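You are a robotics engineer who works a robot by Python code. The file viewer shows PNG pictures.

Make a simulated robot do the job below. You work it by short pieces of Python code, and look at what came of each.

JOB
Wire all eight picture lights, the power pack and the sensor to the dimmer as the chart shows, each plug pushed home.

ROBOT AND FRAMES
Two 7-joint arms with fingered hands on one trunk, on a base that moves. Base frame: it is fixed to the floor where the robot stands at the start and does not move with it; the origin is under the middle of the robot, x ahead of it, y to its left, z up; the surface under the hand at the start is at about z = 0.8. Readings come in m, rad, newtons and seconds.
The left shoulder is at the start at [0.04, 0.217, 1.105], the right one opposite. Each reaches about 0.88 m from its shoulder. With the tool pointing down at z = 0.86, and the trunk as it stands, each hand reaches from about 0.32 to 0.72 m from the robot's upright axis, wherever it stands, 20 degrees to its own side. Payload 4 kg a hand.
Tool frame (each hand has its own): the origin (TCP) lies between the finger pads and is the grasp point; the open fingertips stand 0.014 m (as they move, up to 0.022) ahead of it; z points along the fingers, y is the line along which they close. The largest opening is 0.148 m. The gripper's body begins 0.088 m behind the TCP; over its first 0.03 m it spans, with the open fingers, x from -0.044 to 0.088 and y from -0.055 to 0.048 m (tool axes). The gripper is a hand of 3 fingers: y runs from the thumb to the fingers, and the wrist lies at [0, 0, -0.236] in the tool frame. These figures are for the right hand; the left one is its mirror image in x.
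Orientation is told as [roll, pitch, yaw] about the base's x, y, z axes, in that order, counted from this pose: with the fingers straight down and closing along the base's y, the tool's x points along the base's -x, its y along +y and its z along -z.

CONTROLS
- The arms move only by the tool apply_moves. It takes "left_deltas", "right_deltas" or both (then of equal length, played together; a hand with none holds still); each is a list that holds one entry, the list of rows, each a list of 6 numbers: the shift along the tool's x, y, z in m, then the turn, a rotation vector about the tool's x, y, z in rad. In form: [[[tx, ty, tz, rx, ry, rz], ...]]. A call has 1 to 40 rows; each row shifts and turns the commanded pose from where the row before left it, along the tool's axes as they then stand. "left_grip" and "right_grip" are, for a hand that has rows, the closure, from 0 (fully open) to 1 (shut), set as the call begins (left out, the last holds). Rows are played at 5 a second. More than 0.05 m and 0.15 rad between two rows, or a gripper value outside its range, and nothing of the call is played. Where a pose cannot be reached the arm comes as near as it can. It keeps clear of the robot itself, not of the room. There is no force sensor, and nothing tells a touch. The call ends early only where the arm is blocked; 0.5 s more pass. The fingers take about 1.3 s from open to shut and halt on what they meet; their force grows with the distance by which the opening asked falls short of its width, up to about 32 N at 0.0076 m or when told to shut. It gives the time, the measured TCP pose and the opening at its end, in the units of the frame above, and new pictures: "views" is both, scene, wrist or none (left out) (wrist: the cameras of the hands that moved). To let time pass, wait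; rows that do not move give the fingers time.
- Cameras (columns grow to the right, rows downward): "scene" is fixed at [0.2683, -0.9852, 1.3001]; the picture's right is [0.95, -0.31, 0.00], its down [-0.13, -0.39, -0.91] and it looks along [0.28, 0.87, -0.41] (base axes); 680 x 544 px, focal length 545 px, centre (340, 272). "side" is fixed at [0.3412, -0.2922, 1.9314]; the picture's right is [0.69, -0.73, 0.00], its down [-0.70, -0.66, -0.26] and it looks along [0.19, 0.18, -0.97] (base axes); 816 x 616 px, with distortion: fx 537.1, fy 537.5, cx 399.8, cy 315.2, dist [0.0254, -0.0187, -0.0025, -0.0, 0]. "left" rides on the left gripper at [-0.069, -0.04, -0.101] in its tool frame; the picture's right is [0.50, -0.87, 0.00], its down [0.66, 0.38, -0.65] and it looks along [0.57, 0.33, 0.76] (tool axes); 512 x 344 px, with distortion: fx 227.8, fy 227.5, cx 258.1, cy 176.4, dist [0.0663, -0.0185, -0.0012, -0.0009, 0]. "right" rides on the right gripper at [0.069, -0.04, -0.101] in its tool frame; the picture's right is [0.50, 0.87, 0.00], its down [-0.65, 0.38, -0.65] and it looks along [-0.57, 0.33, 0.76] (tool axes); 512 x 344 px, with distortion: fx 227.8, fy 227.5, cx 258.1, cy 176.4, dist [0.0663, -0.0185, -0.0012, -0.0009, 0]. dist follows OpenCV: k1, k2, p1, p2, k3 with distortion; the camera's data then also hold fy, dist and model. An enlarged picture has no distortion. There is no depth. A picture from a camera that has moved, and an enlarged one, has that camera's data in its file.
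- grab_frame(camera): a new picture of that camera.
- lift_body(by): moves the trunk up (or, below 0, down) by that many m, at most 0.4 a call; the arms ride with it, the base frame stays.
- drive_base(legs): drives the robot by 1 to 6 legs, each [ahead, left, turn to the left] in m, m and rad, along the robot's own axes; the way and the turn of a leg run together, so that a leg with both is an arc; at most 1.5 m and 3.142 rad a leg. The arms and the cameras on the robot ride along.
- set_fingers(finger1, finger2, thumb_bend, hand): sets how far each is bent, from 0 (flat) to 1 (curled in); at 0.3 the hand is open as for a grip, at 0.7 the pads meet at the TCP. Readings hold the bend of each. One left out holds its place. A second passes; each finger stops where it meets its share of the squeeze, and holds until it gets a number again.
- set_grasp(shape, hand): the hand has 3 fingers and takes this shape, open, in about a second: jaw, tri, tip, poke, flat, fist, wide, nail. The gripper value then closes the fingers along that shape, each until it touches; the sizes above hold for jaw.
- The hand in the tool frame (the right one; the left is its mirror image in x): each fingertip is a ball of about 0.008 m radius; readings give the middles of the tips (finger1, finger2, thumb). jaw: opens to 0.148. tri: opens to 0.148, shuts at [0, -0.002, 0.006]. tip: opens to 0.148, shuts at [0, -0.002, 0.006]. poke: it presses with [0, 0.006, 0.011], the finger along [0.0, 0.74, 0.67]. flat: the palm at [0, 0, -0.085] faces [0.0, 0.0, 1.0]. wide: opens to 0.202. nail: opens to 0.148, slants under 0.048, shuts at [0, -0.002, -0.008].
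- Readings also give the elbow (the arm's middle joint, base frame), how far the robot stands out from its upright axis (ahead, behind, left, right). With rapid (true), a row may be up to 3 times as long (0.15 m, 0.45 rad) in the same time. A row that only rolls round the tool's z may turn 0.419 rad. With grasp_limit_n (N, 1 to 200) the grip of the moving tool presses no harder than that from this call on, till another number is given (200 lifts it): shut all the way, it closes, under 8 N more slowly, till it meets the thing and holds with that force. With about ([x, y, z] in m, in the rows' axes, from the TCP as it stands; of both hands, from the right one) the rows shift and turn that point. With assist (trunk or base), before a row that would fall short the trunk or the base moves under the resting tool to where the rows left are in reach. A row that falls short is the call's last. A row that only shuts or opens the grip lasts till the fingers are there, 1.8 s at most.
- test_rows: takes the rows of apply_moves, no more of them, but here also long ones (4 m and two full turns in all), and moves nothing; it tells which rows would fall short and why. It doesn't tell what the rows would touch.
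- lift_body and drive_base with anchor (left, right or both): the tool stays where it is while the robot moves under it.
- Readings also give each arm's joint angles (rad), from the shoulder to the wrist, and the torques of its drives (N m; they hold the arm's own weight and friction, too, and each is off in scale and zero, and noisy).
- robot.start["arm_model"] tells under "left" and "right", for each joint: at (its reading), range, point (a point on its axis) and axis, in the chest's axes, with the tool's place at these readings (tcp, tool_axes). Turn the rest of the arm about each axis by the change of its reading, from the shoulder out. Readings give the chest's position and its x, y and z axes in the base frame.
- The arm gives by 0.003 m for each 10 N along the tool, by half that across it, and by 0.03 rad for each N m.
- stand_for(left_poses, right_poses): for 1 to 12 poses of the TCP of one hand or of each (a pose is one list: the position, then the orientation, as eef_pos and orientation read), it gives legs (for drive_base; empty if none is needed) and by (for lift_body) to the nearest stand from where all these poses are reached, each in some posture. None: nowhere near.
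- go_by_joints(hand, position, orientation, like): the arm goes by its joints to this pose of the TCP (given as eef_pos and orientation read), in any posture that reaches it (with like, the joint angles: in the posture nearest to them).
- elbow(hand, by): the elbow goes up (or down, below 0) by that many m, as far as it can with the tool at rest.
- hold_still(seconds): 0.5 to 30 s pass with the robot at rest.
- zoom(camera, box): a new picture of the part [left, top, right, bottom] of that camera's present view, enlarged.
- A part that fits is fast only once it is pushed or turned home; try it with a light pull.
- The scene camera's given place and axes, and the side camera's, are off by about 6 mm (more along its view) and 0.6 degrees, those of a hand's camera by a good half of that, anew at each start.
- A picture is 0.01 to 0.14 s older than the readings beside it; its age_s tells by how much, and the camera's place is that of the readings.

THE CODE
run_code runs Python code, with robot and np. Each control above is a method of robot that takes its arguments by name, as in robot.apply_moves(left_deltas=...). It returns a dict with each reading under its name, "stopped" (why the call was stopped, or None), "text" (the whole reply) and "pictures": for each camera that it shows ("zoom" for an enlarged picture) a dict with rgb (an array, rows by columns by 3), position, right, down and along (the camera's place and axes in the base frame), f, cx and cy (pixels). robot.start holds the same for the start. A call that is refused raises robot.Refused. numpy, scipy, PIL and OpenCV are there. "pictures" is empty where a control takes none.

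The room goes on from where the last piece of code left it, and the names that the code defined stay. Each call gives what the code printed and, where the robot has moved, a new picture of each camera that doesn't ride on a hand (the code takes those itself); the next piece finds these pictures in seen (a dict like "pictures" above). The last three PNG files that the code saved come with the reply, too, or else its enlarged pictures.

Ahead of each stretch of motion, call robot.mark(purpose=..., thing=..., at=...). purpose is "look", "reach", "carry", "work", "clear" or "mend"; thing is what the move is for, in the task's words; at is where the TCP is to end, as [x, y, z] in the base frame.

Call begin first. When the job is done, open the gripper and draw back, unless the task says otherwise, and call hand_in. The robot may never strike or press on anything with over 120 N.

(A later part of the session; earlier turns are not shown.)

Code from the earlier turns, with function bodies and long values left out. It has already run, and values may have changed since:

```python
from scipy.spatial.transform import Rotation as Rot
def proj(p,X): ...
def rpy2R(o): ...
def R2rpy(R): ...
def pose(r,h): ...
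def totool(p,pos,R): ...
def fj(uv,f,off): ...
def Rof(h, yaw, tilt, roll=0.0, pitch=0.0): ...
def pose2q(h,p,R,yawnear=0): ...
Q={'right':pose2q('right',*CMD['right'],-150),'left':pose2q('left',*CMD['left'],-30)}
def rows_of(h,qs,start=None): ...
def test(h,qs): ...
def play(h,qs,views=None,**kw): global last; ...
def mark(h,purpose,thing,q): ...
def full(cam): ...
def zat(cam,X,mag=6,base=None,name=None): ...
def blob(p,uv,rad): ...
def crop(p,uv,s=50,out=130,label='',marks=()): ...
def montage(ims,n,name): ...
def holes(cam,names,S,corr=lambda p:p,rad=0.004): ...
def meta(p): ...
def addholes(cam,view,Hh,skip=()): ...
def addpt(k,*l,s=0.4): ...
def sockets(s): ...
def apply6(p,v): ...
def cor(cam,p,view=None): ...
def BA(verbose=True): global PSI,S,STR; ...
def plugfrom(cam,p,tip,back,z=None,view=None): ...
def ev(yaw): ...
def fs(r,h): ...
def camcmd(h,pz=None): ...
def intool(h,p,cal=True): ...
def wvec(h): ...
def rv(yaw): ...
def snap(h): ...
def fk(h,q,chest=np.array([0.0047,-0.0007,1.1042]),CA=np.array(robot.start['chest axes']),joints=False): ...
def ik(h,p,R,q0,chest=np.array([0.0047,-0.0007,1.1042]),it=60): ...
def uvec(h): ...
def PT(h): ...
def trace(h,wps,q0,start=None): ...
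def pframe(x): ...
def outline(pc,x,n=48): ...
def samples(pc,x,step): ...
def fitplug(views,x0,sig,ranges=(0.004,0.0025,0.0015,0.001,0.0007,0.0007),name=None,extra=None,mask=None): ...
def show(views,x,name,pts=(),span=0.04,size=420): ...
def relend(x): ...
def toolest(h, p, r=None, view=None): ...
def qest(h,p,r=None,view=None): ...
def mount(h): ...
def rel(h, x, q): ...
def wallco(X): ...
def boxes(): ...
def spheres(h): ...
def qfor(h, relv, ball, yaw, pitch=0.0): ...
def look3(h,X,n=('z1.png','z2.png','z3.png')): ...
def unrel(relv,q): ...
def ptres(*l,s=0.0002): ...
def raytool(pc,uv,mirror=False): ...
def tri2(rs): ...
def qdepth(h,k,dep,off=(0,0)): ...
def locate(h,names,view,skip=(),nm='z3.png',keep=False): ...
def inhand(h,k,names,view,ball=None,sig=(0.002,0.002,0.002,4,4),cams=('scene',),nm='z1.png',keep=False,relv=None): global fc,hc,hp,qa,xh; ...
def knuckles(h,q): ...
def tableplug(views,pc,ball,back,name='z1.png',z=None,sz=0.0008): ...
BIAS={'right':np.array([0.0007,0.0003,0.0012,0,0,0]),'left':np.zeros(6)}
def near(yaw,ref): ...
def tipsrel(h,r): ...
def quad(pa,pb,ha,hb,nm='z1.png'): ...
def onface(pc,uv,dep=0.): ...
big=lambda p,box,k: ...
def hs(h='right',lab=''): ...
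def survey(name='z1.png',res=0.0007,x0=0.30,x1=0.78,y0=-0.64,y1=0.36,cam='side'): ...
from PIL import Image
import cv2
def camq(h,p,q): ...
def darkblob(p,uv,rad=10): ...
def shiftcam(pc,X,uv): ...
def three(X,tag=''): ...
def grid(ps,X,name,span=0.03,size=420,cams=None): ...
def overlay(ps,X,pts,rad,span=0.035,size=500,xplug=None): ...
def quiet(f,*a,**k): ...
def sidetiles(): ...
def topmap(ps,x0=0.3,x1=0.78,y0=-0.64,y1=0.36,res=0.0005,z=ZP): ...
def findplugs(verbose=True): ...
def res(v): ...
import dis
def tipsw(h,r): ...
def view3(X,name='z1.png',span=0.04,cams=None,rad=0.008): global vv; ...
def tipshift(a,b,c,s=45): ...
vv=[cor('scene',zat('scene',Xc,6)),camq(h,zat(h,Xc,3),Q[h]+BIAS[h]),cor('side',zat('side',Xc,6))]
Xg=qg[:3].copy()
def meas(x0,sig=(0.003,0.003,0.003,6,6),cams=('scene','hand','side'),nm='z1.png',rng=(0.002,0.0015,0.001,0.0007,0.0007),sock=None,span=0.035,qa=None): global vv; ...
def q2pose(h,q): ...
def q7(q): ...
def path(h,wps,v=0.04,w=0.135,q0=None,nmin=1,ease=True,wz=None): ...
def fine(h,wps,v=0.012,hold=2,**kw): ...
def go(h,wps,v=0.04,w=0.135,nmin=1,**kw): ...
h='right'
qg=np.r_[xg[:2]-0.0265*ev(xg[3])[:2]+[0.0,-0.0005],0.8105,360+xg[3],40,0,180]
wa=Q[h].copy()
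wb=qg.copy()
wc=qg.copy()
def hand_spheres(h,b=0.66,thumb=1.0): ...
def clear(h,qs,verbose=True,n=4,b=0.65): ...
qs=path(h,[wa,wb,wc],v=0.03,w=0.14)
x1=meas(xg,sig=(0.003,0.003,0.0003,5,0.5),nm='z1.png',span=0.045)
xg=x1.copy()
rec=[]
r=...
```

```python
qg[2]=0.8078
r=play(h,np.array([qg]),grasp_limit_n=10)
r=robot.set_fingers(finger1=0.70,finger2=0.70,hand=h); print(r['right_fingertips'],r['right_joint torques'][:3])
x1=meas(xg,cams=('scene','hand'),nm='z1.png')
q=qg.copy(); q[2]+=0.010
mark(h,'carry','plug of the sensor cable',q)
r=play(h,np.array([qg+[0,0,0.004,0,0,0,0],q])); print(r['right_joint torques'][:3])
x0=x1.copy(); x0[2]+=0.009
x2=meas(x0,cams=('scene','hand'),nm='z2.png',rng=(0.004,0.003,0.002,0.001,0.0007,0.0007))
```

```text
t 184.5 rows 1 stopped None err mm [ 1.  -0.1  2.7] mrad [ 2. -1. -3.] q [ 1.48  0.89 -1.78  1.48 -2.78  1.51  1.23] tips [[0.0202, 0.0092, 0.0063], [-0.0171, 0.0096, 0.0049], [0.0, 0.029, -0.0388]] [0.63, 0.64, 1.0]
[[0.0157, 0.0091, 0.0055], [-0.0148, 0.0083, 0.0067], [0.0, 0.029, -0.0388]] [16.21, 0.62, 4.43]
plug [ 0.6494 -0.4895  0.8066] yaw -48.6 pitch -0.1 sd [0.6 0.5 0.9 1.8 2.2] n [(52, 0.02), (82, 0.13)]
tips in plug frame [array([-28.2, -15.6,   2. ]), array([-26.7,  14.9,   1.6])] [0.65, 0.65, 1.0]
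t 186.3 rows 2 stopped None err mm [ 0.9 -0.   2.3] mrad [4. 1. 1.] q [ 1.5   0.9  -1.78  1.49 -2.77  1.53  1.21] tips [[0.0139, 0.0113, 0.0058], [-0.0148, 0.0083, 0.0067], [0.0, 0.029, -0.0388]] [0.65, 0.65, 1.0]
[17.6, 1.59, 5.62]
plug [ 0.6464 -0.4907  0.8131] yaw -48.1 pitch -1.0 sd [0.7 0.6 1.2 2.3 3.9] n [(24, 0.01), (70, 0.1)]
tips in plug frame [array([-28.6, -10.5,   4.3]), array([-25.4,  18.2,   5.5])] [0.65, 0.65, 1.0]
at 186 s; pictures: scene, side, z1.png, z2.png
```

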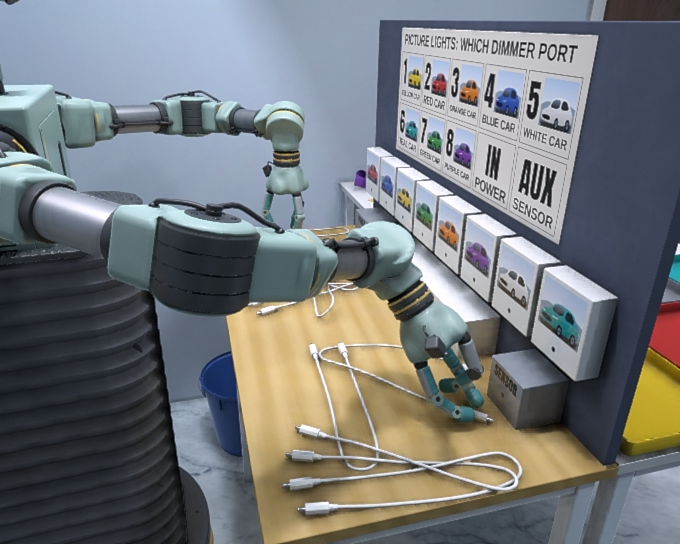

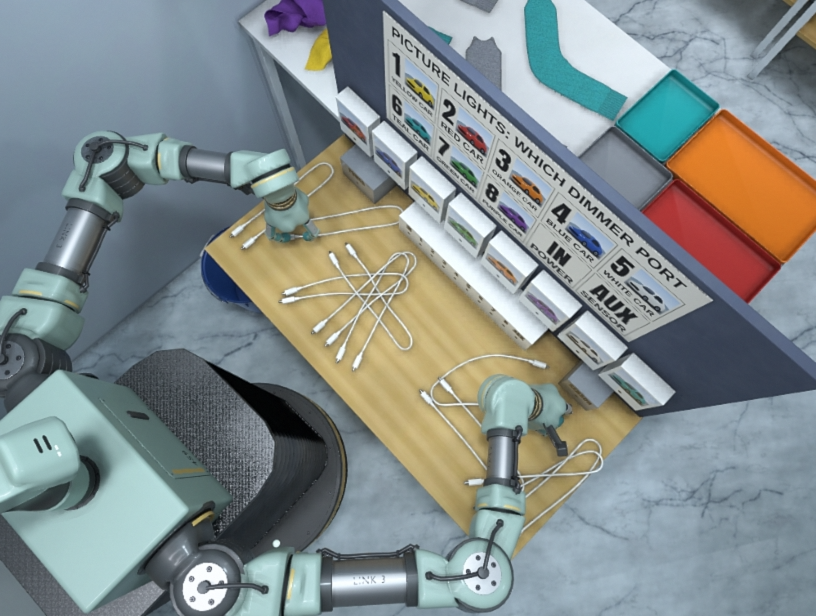

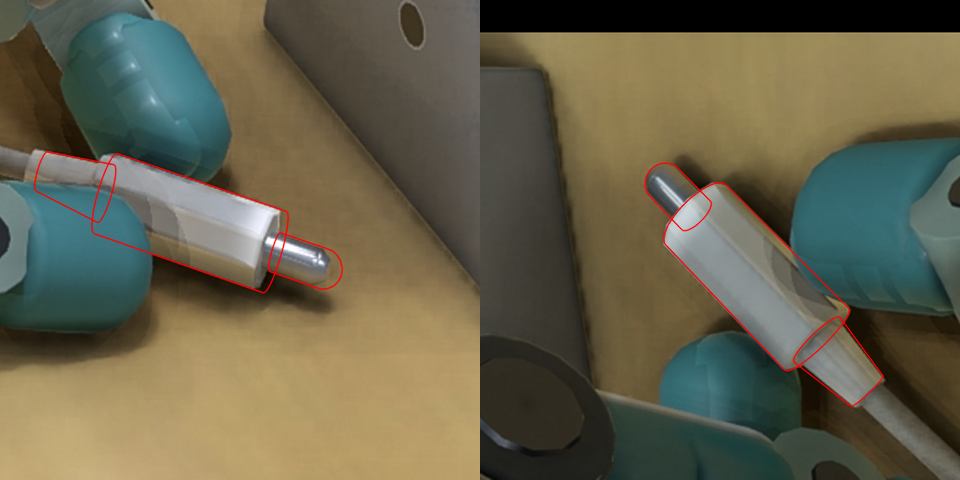

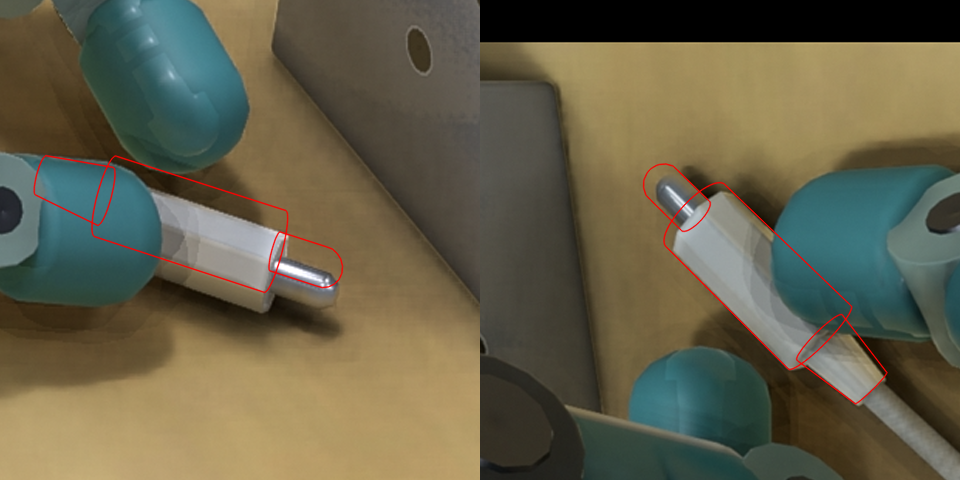

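```python
qg[2]=0.8095
mark(h,'mend','plug of the sensor cable',qg)
r=fine(h,[qg],v=0.01,hold=1,grasp_limit_n=12)
r=robot.set_fingers(finger1=0.70,finger2=0.70,hand=h); print(r['right_fingertips'],r['right_joint torques'][:3])
x1=meas(xg,cams=('scene','hand'),nm='z1.png')
```

```text
t 187.2 rows 2 stopped None err mm [-0.5 -1.2  2.4] mrad [ 1.  4. -4.] q [ 1.48  0.89 -1.78  1.48 -2.78  1.52  1.23] tips [[0.0139, 0.0113, 0.0058], [-0.0148, 0.0085, 0.0057], [0.0, 0.029, -0.0388]] [0.65, 0.65, 1.0]
[[0.0128, 0.0056, 0.0072], [-0.01, 0.0051, 0.0079], [-0.0003, 0.0286, -0.0391]] [17.18, 2.17, 4.97]
plug [ 0.6485 -0.4913  0.8059] yaw -49.8 pitch -1.0 sd [0.8 0.6 1.  2.4 3.8] n [(35, 0.02), (47, 0.09)]
tips in plug frame [array([-24.8, -11.4,   5.7]), array([-24.4,  11.4,   5.5])] [0.66, 0.67, 1.0]
at 188 s; pictures: scene, side, z1.png
```

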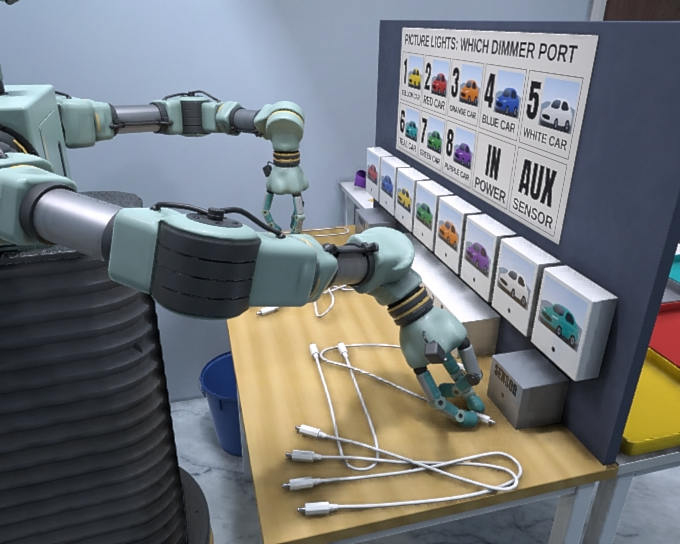

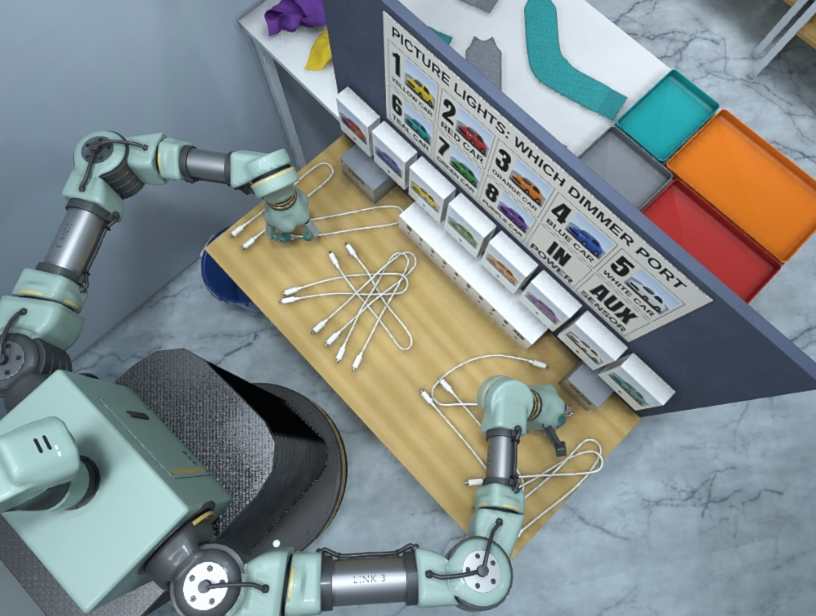

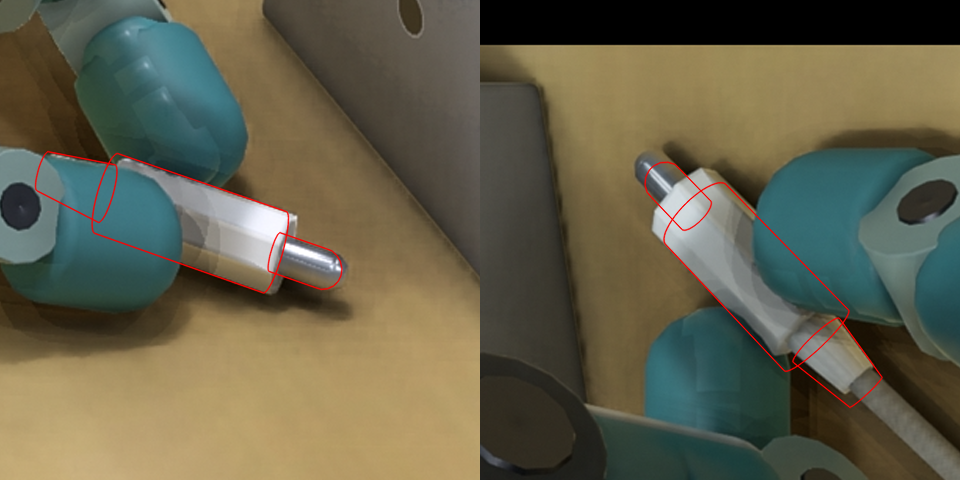

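```python
q=qg.copy(); q[2]+=0.010
mark(h,'carry','plug of the sensor cable',q)
r=play(h,np.array([qg+[0,0,0.004,0,0,0,0],q])); print(r['right_joint torques'][:3])
x0=x1.copy(); x0[2]+=0.010; x0[:3]+=0.002*ev(x0[3])
x2=meas(x0,cams=('scene','hand'),nm='z2.png',rng=(0.004,0.003,0.002,0.001,0.0007,0.0007))
```

```text
t 189.1 rows 2 stopped None err mm [ 0.3 -0.   2.2] mrad [ 2.  2. -4.] q [ 1.5   0.9  -1.78  1.49 -2.77  1.54  1.21] tips [[0.0138, 0.006, 0.0072], [-0.009, 0.0066, 0.0086], [-0.0001, 0.0283, -0.0399]] [0.66, 0.68, 1.0]
[17.7, 1.79, 4.98]
plug [ 0.6497 -0.4937  0.8153] yaw -48.6 pitch -1.1 sd [0.7 0.5 1.1 2.3 4. ] n [(35, 0.14), (65, 0.14)]
tips in plug frame [array([-28. , -11.1,   6.2]), array([-27.5,  11.7,   4.7])] [0.66, 0.68, 1.0]
at 189 s; pictures: scene, side, z2.png
```

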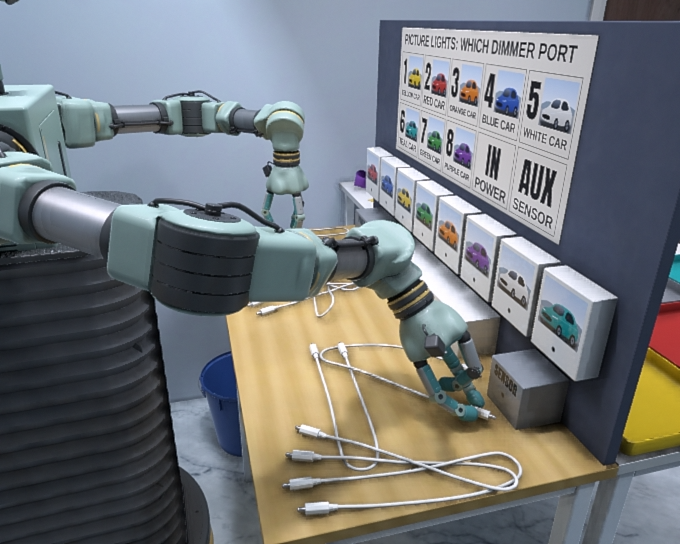

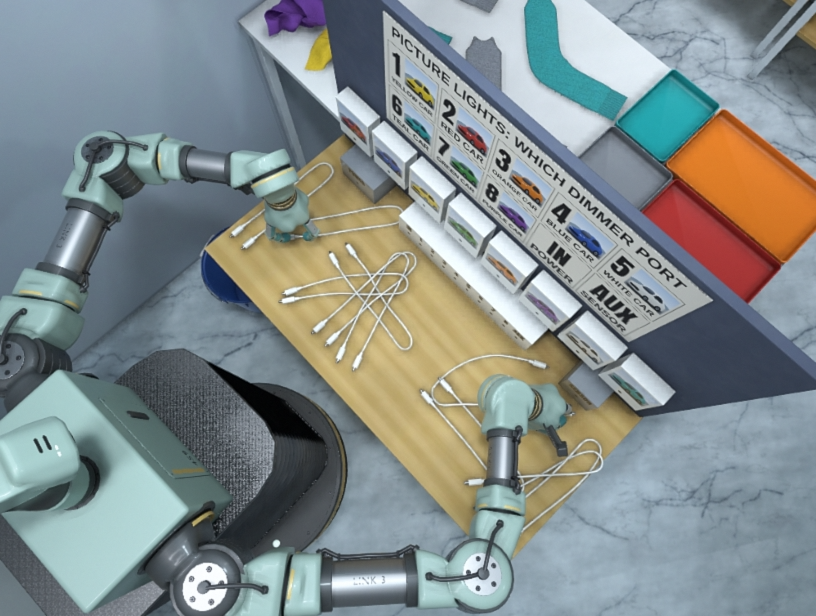

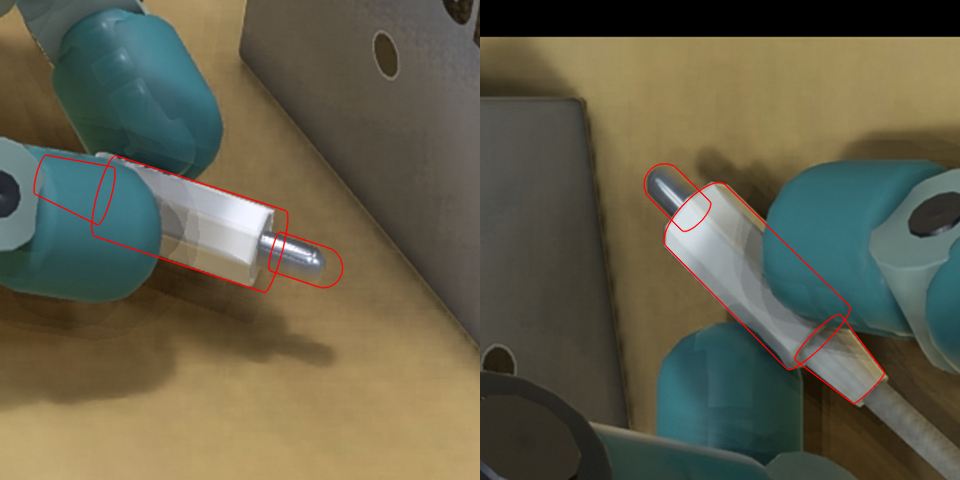

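```python
HB={'right':[170,100,330,207],'left':[186,100,346,207]}
def hpic(): return robot.zoom(camera=h,box=HB[h])['pictures']['zoom']
def Gq(q): return Rot.from_euler('ZYX',[q[3],-(q[4]-40),q[5]],degrees=True).as_matrix()
def relof(x,q):
    P_,R_=q2pose(h,q); o,G=pframe(x); return R_.T@(x[:3]-P_),R_.T@G[:,0]
def plugat(rl,q):
    P_,R_=q2pose(h,q); a=R_@rl[1]; return np.r_[P_+R_@rl[0],np.degrees(np.arctan2(a[1],a[0])),np.degrees(np.arcsin(a[2]))]
def qplace(rl,ball,q0,yaw=None,pitch=0):
    yaw=PSI if yaw is None else yaw; q=q7(q0).copy()
    for i in range(8):
        x=plugat(rl,q); q[3]+=(yaw-x[3]+180)%360-180; q[4]+=pitch-x[4]
    q[:3]+=ball-plugat(rl,q)[:3]; return q
xs_=x2.copy(); xs_[:3]-=0.0025*ev(x2[3])
RL=relof(xs_,Q[h]); print(RL)
qp=qplace(RL,S['sensor']-0.012*ev(PSI),Q[h]); print(qp)
mid=(Q[h]+qp)/2; mid[2]=qp[2]-0.004; mid[:2]-=0.004*ev(PSI)[:2]
clear(h,path(h,[mid,qp]))
pics=[hpic()]
mark(h,'carry','plug of the sensor cable',qp)
r=go(h,[mid],v=0.02,w=0.1); pics.append(hpic())
Image.fromarray(np.hstack([p['rgb'] for p in pics])).save('z1.png')
```

```text
(array([ 0.0016, -0.0112,  0.0269]), array([-0.0025, -0.7779,  0.6284]))
[  0.6344  -0.4666   0.8352 356.862   38.9303   0.     180.    ]
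clear [('f10', 'table', 16), ('f20', 'table', 16), ('f11', 'table', 24), ('f21', 'table', 24)]
t 190.5 rows 5 stopped None err mm [1.1 0.9 1.7] mrad [ 4. -0. -1.] q [ 1.49  1.05 -1.72  1.6  -2.63  1.22  0.93] tips [[0.0138, 0.006, 0.0072], [-0.009, 0.0066, 0.0086], [-0.0001, 0.0283, -0.0399]] [0.66, 0.68, 1.0]
at 191 s; pictures: scene, side, z1.png
```

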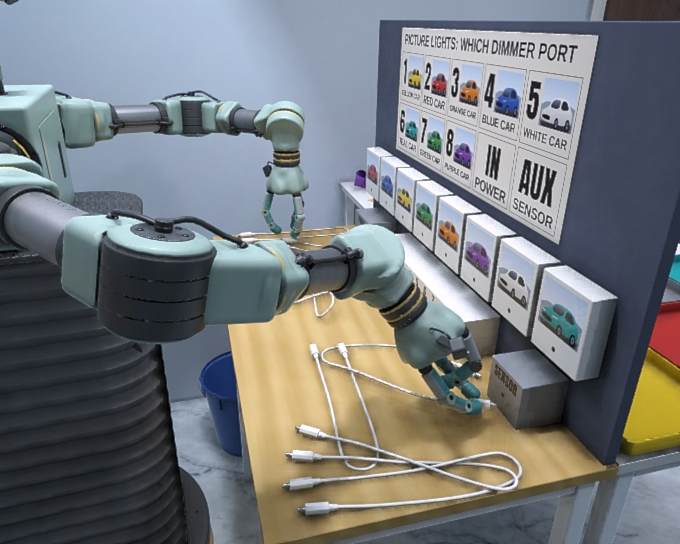

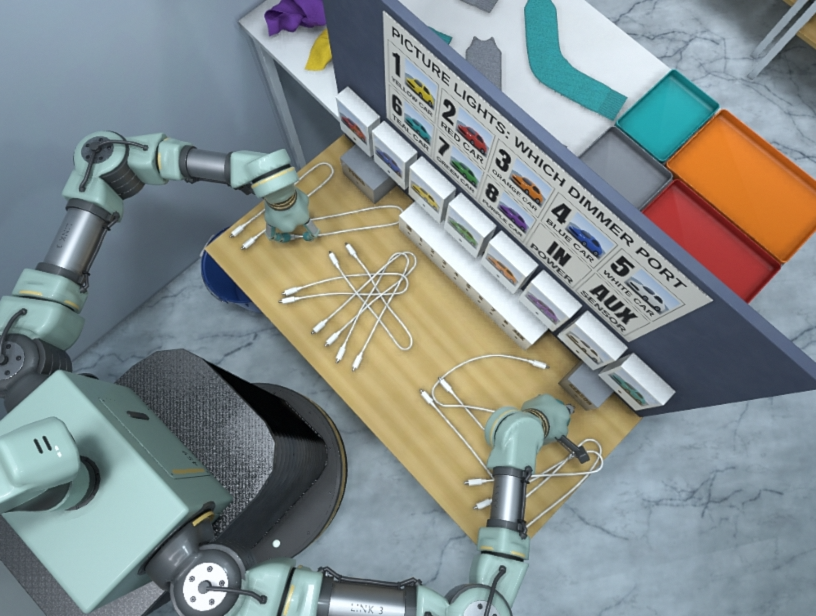

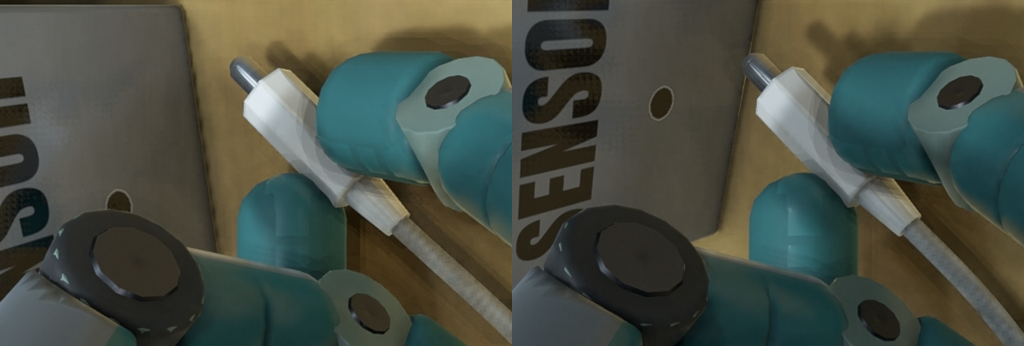

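```python
r=go(h,[qp],v=0.02,w=0.1); pics.append(hpic())
Image.fromarray(np.hstack([p['rgb'] for p in pics])).save('z2.png')
def sockuv(p,X,rad=None):
    """centre of the dark socket disc next to the projection of X"""
    uv=proj(p,X); d=(X-p['position'])@p['along']; rp=0.0035*p['f']/d
    g=cv2.GaussianBlur(p['rgb'].astype(np.float32).mean(2),(0,0),max(0.8,rp*0.3)); w=int(rp*1.6)+2
    u,v=int(round(uv[0])),int(round(uv[1])); H_,W_=g.shape
    if not(w<u<W_-w and w<v<H_-w): return None
    s=g[v-w:v+w+1,u-w:u+w+1]; j,i=np.unravel_index(s.argmin(),s.shape); u+=i-w; v+=j-w
    g=cv2.GaussianBlur(p['rgb'].astype(np.float32).mean(2),(0,0),0.7); w=int(rp*1.7)+2
    u0,v0=max(0,u-w),max(0,v-w); s=g[v0:v+w+1,u0:u+w+1]; lo=np.median(g[v-1:v+2,u-1:u+2]); bg=np.percentile(s,65)
    n,l=cv2.connectedComponents((s<(bg+lo)/2).astype(np.uint8)); k=l[v-v0,u-u0]
    if k==0: return None
    yy,xx=np.nonzero(l==k); return np.array([xx.mean()+u0,yy.mean()+v0])
def measure(k,x0,cams=('scene','hand'),nm='z1.png',sig=(0.003,0.003,0.003,5,5),rng=(0.003,0.002,0.0015,0.001,0.0007,0.0007),fix=True,span=0.03):
    global vv,SH
    Xc=(x0[:3]-0.008*pframe(x0)[1][:,0]); vv=[]
    for c in cams:
        p=camq(h,zat(h,Xc,3.5),Q[h]+BIAS[h]) if c=='hand' else cor(c,zat(c,Xc,6))
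        if fix:
            uv=sockuv(p,S[k])
            if uv is None: print(c,'no socket'); 
            else:
                d=(S[k]-p['position'])@p['along']; e=(proj(p,S[k])-uv)*d/p['f']; SH[c]=e[0]*p['right']+e[1]*p['down']; print(c,'shift',np.round(SH[c]*1000,1),end='; ')
        p=dict(p); p['position']=p['position']+SH.get(c,0); vv.append(p)
    x=fitplug(vv,x0,sig,ranges=rng); show(vv,x,nm,pts=[S[k]],span=span,size=480)
    print('ball rel socket mm (depth,left,up)',np.round(np.array([ev(PSI),ev(PSI+90),[0,0,1]])@(x[:3]-S[k])*1000,1),'yaw err',round(x[3]-PSI,1),'pitch',round(x[4],1))
    return x
SH={}
x3=measure('sensor',plugat(RL,Q[h]))
```

```text
t 192.1 rows 5 stopped None err mm [ 1.2 -1.1  0.9] mrad [ 2. -2. -3.] q [ 1.47  1.13 -1.68  1.51 -2.24  0.9   0.42] tips [[0.0107, 0.0056, 0.0055], [-0.0067, 0.0043, 0.0061], [0.0008, 0.0271, -0.0413]] [0.68, 0.7, 1.0]
scene shift [ 0.1 -0.1 -0.1]; hand shift [-1.3 -0.3 -0.6]; plug [ 0.6642 -0.4704  0.8315] yaw -2.8 pitch 2.4 sd [0.7 1.8 1.7 2.8 3. ] n [(9, 0.39), (9, 0.12)]
ball rel socket mm (depth,left,up) [-9.4 -0.6  1. ] yaw err 0.2 pitch 2.4
at 192 s; pictures: scene, side, z2.png, z1.png
```

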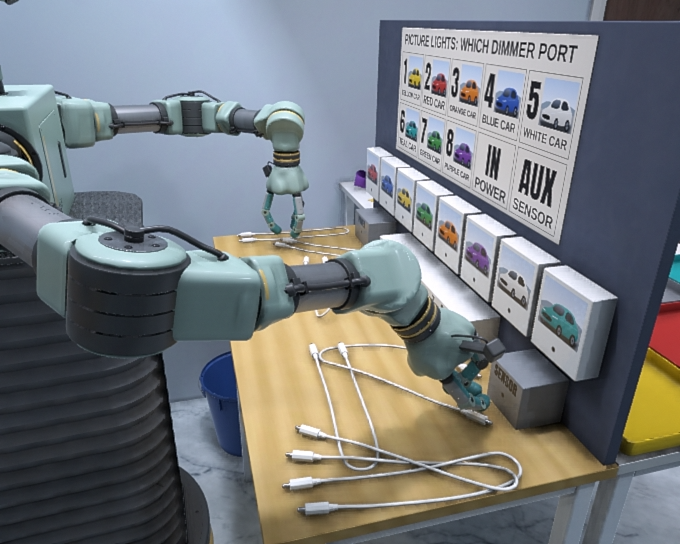

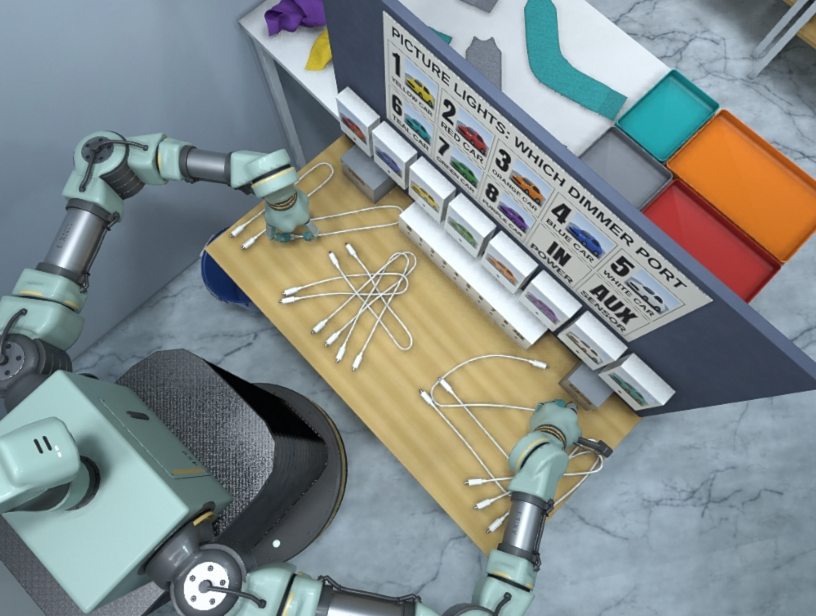

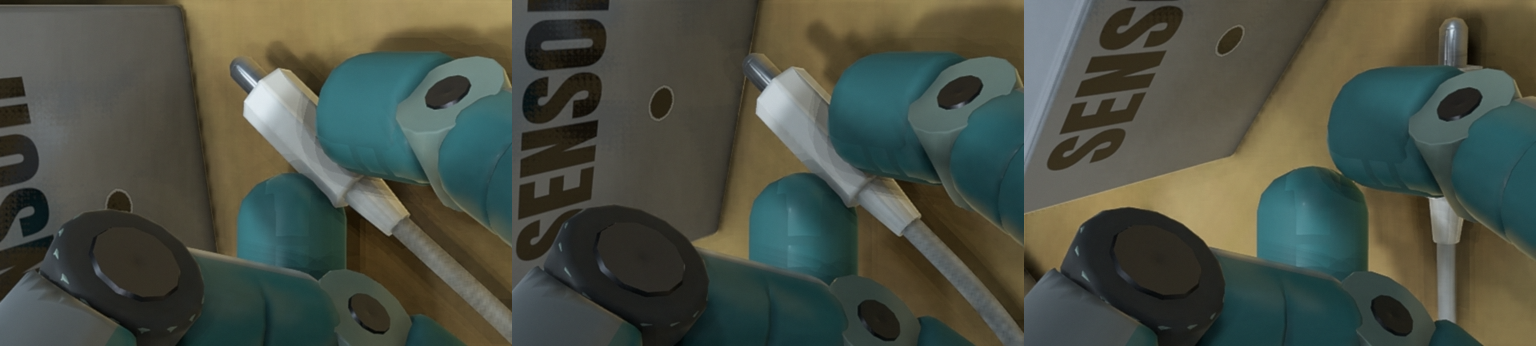

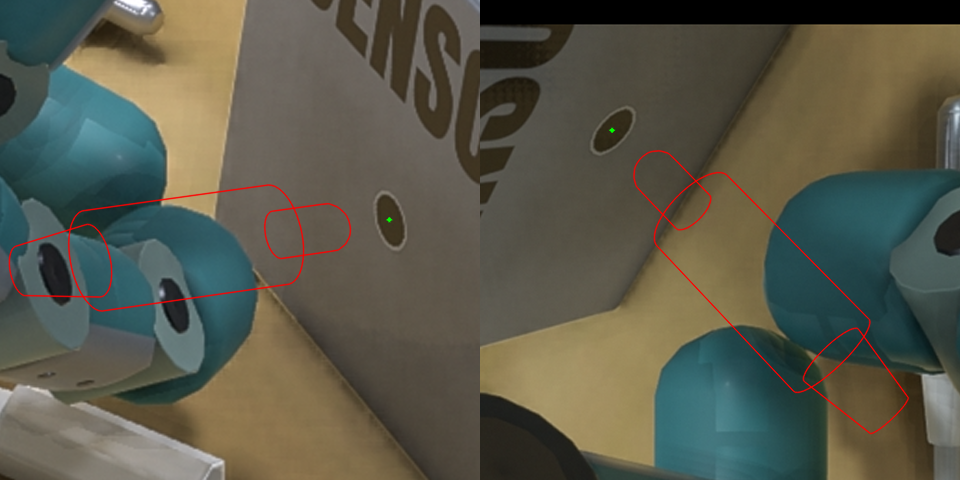

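```python
x0=xg.copy()
xg=fitplug([cor('scene',zat('scene',Xg,6))],x0,(0.006,0.006,0.0002,8,0.3),ranges=(0.006,0.004,0.003,0.002,0.001,0.0007),name='z1.png')
qg=np.r_[xg[:2]-0.0255*ev(xg[3])[:2]+[0.0005,-0.0005],0.8075,360+xg[3],40,0,180]
wc=qg.copy(); wc[2]=0.826
mark(h,'mend','plug of the sensor cable',qg)
r=go(h,[wc],v=0.03,w=0.14,grasp_limit_n=200)
r=robot.set_fingers(finger1=0.662,finger2=0.662,hand=h); print(r['right_fingertips'],r['right_joint torques'][:3])
x1=meas(xg,sig=(0.003,0.003,0.0003,5,0.5),cams=('hand',),nm='z2.png',span=0.045)
print((x1-xg)[:2]*1000)
```

```text
plug [ 0.6445 -0.4917  0.8066] yaw -54.2 pitch -0.2 sd [0.5 0.5 0.2 1.4 0.3] n [(100, 0.09)]
t 194.3 rows 8 stopped None err mm [ 1.  -2.2  2.3] mrad [ 2. -1. -0.] q [ 1.56  0.86 -1.86  1.46 -2.73  1.58  1.28] tips [[0.0107, 0.0056, 0.0055], [-0.0067, 0.0043, 0.0061], [-0.0002, 0.0278, -0.0405]] [0.68, 0.7, 1.0]
[[0.0125, 0.0068, 0.006], [-0.0139, 0.0077, 0.0061], [-0.0002, 0.0288, -0.0386]] [17.61, 0.88, 5.15]
plug [ 0.6449 -0.4918  0.8066] yaw -54.4 pitch -0.2 sd [0.6 0.5 0.3 1.1 0.5] n [(51, 0.12)]
tips in plug frame [array([-24.6, -11.8,  21.4]), array([-25.3,  14.6,  20.7])] [0.66, 0.66, 1.0]
[ 0.4771 -0.04  ]
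at 195 s; pictures: scene, side, z1.png, z2.png
```

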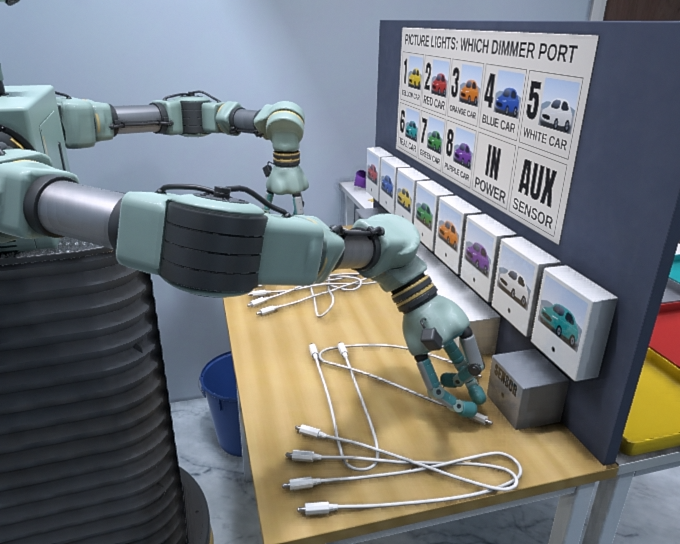

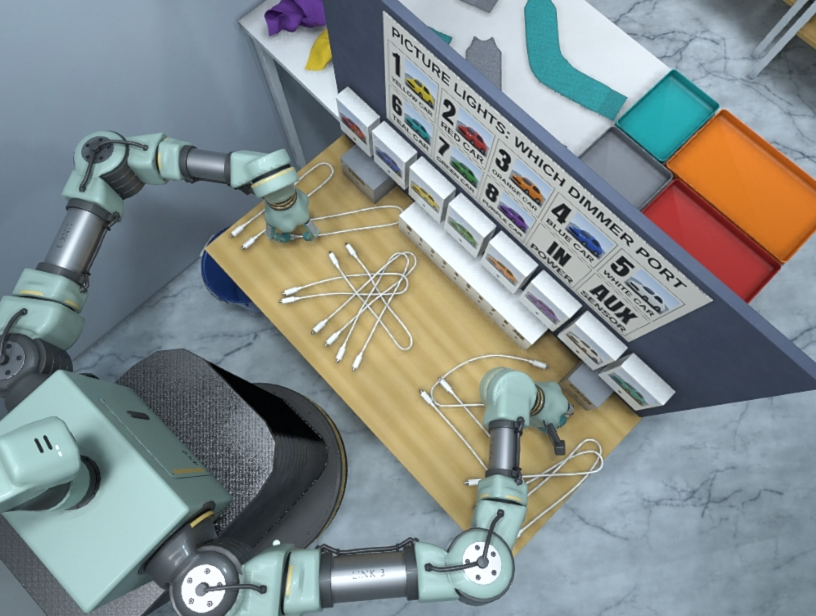

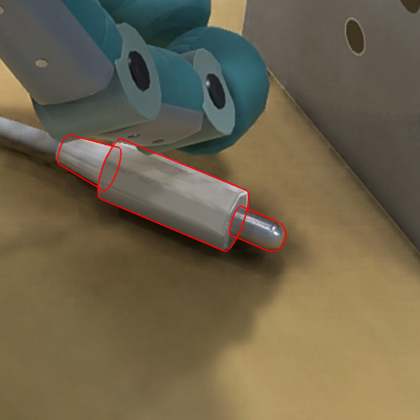

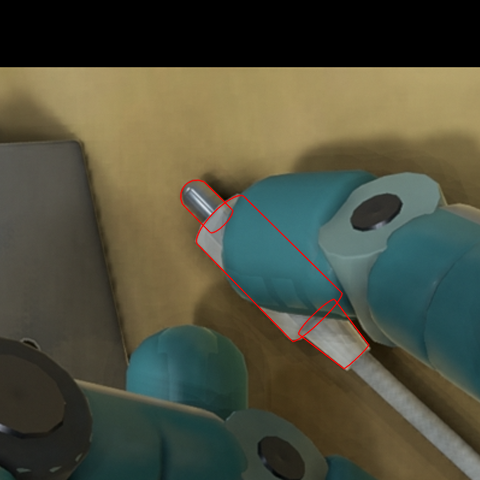

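```python
qg[:2]+=-0.0012*ev(xg[3]+90)[:2]; qg[2]=0.8055
r=fine(h,[qg],v=0.008,hold=1,grasp_limit_n=16); print(r['right_joint torques'][:3])
pics=[hpic()]; sc=[zat('scene',Xg,6)]
r=robot.set_fingers(finger1=0.70,finger2=0.70,hand=h); print(r['right_fingertips'],r['right_bend'],r['right_joint torques'][:3],r['right_eef_pos'])
pics.append(hpic()); sc.append(zat('scene',Xg,6))
Image.fromarray(np.hstack([p['rgb'] for p in pics])).save('z1.png')
Image.fromarray(np.hstack([p['rgb'] for p in sc])).save('z2.png')
```

```text
t 197.0 rows 5 stopped None err mm [-1.   1.2  3.5] mrad [ 2. -2.  2.] q [ 1.57  0.84 -1.94  1.44 -2.7   1.51  1.35] tips [[0.0134, 0.0066, 0.0054], [-0.0137, 0.0069, 0.0067], [-0.0003, 0.0281, -0.0372]] [0.66, 0.67, 1.0]
[14.96, 1.02, 3.46]
[[0.0135, 0.0043, 0.0071], [-0.01, 0.0038, 0.0079], [0.0005, 0.0287, -0.0377]] [0.66, 0.68, 1.0] [15.32, 1.05, 3.4] [0.6291, -0.4721, 0.8179]
at 198 s; pictures: scene, side, z1.png, z2.png
```

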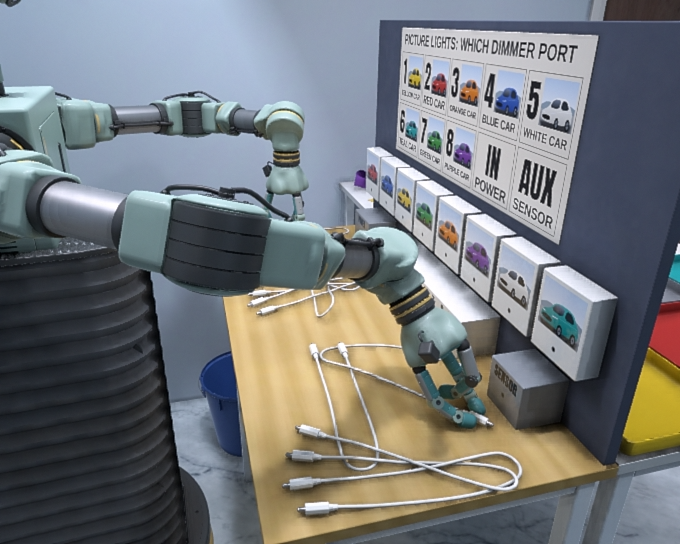

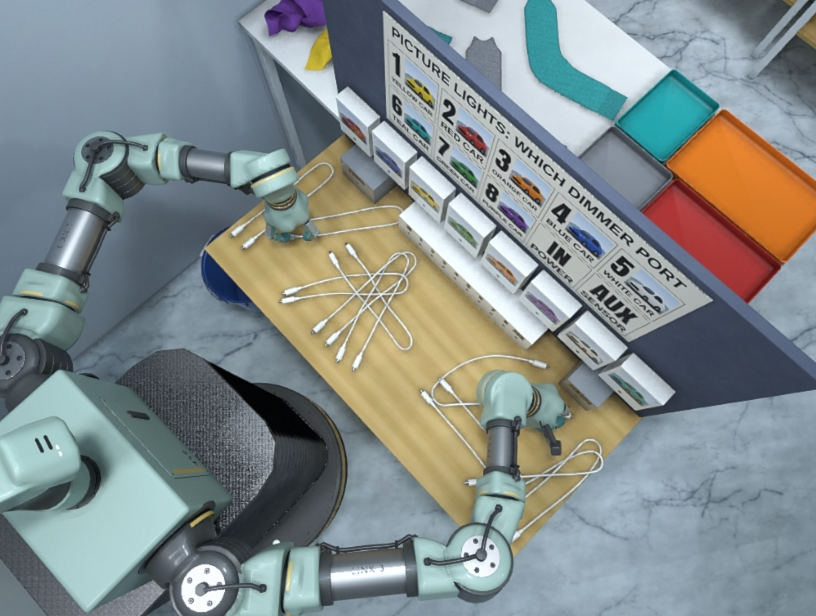

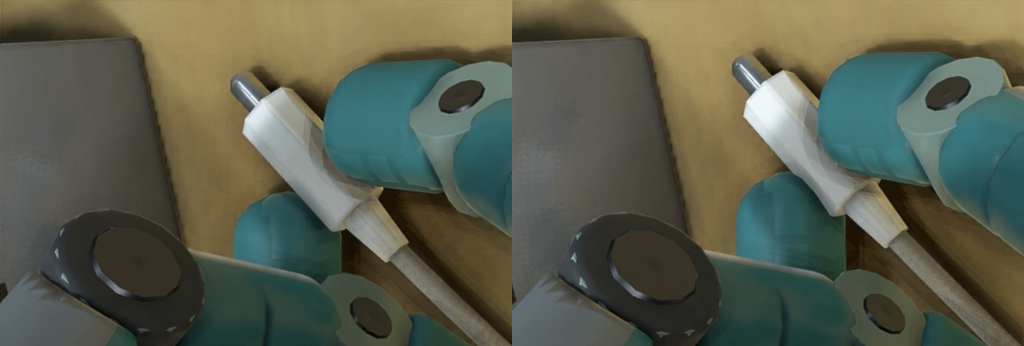

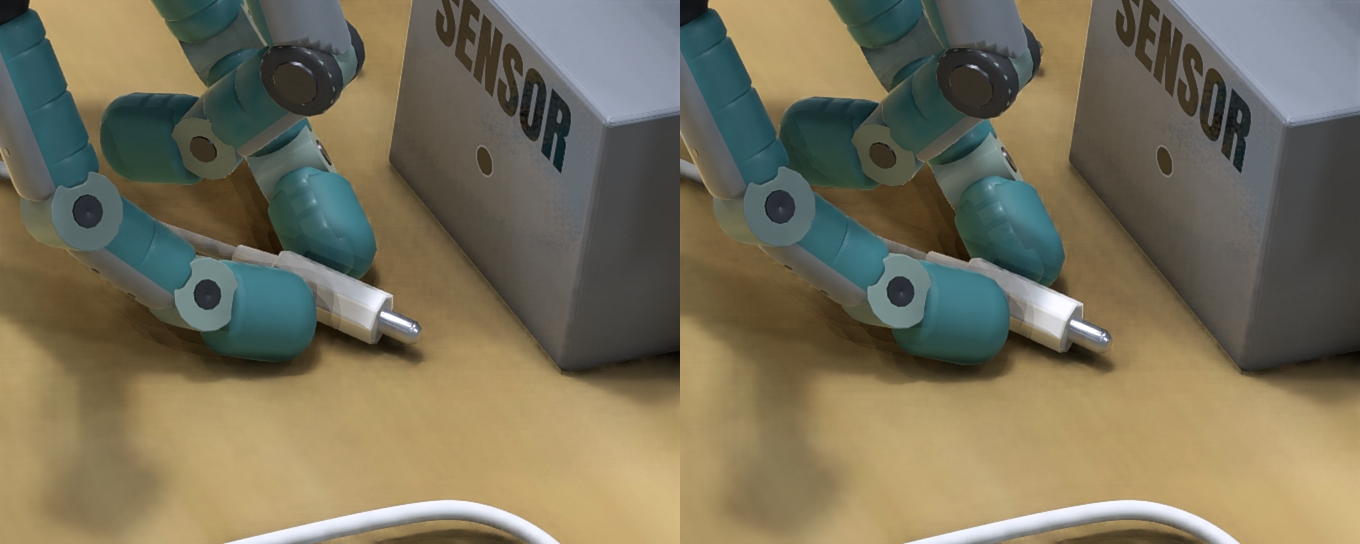

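```python
q=qg.copy(); q[2]=0.819
mark(h,'carry','plug of the sensor cable',q)
r=play(h,np.array([qg+[0,0,0.004,0,0,0,0],qg+[0,0,0.009,0,0,0,0],q])); print(r['right_joint torques'][:3])
pics.append(hpic())
x0=xg.copy(); x0[2]+=0.011; x0[:3]+=0.003*ev(x0[3])
x2=meas(x0,cams=('scene','hand'),nm='z2.png',rng=(0.004,0.003,0.002,0.001,0.0007,0.0007))
Image.fromarray(np.hstack([p['rgb'] for p in pics])).save('z1.png')
```

```text
t 199.1 rows 3 stopped None err mm [-0.7  0.7  0.2] mrad [3. 2. 4.] q [ 1.6   0.85 -1.94  1.46 -2.7   1.53  1.33] tips [[0.0143, 0.005, 0.0077], [-0.0095, 0.0049, 0.0079], [0.0005, 0.0287, -0.0377]] [0.65, 0.68, 1.0]
[17.82, 0.64, 4.52]
plug [ 0.6453 -0.4966  0.8152] yaw -54.6 pitch -1.3 sd [0.8 0.6 1.2 2.3 4.1] n [(31, 0.08), (65, 0.15)]
tips in plug frame [array([-26.1, -12.3,   6.1]), array([-26.1,  11.5,   6. ])] [0.65, 0.68, 1.0]
at 199 s; pictures: scene, side, z2.png, z1.png
```

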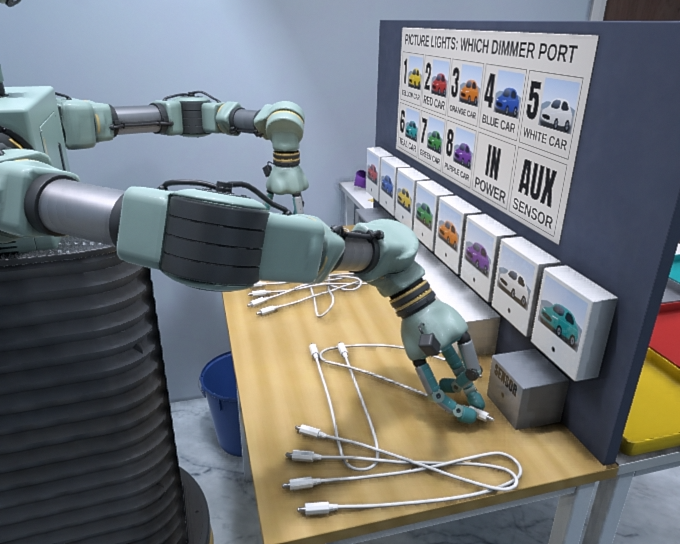

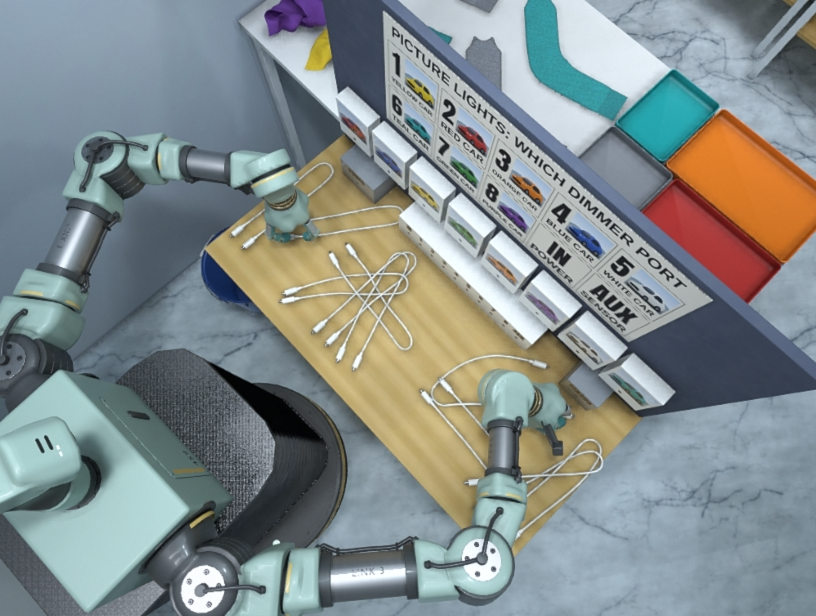

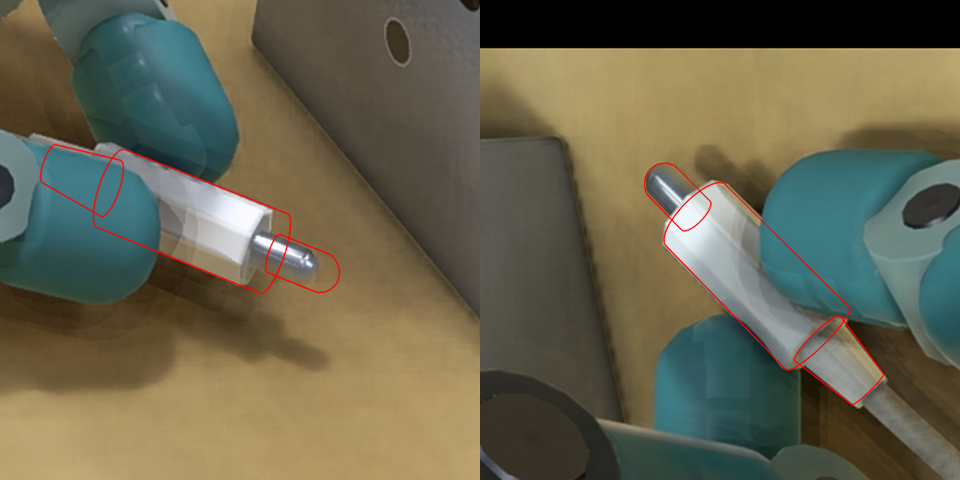

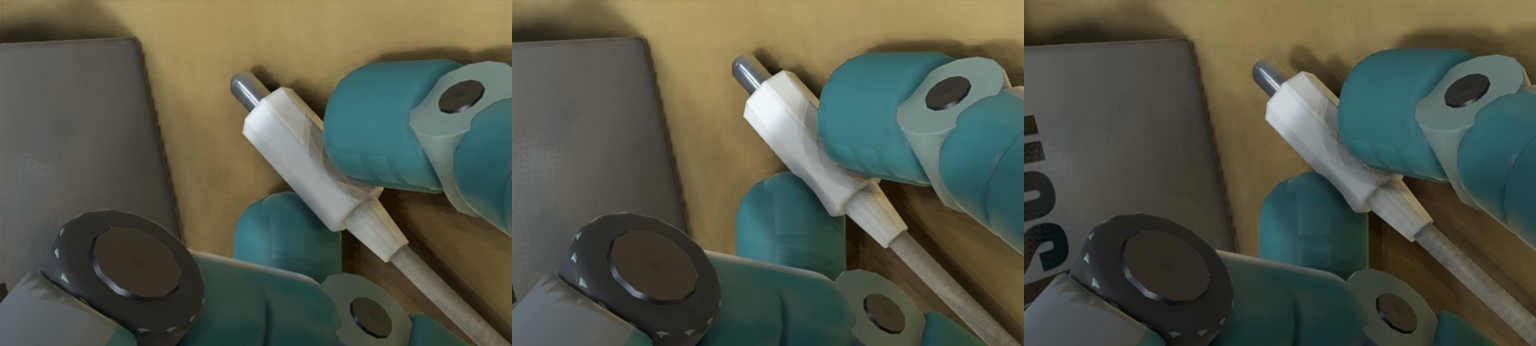

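```python
s_=samples(vv[0],x2,0.001); print(type(s_),[np.shape(a) for a in s_]); print([a[:2] for a in s_])
import itertools
from scipy.ndimage import map_coordinates
def prep(pc):
    im=pc['rgb'].astype(np.float32); teal=((im[...,1]-im[...,0])>0.22*im[...,1]+4).astype(np.uint8); teal=cv2.dilate(teal,np.ones((5,5),np.uint8))
    g=cv2.GaussianBlur(np.sqrt(im+4)*12,(0,0),1.3)
    return np.stack([cv2.Sobel(g,cv2.CV_32F,1,0)/8,cv2.Sobel(g,cv2.CV_32F,0,1)/8]),teal
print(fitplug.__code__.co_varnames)
dis.dis(samples)
```

```text
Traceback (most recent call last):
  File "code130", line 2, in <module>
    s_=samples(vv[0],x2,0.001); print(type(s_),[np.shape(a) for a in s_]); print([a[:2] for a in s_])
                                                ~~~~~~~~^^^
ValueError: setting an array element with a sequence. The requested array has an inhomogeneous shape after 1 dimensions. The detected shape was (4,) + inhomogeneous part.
at 199 s; pictures: none, as the robot has not moved
```

```python
print(len(s_),type(s_[0])); print(s_[0]); print(s_[-1])
o_=outline(vv[0],x2); print([np.shape(a) for a in o_['body']], o_['body'][0][:2], o_['body'][1][:2])
for k in o_: a=o_[k][0]; print(k,a.min(0),a.max(0))
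```

```text
481945 <class 'tuple'>
('body', array([-0.0068,  0.0059,  0.0016]), array([378.6934, 273.9319]), array([0.9994, 0.0355]))
('pin', array([0.0028, 0.001 , 0.0003]), array([410.7277, 306.2641]), array([ 0.9993, -0.0378]))
[(50, 3), (50, 2)] [[-0.0068  0.0059  0.0016]
 [-0.0068  0.006   0.0008]] [[378.6934 273.9314]
 [378.6068 276.3684]]
body [-0.0323 -0.0061 -0.0061] [-0.0068  0.0061  0.0061]
rel [-0.0422 -0.0031 -0.0044] [-0.0323  0.0044  0.0035]
pin [-0.0068 -0.0029 -0.0025] [0.0028 0.002  0.0029]
at 199 s; pictures: none, as the robot has not moved
```

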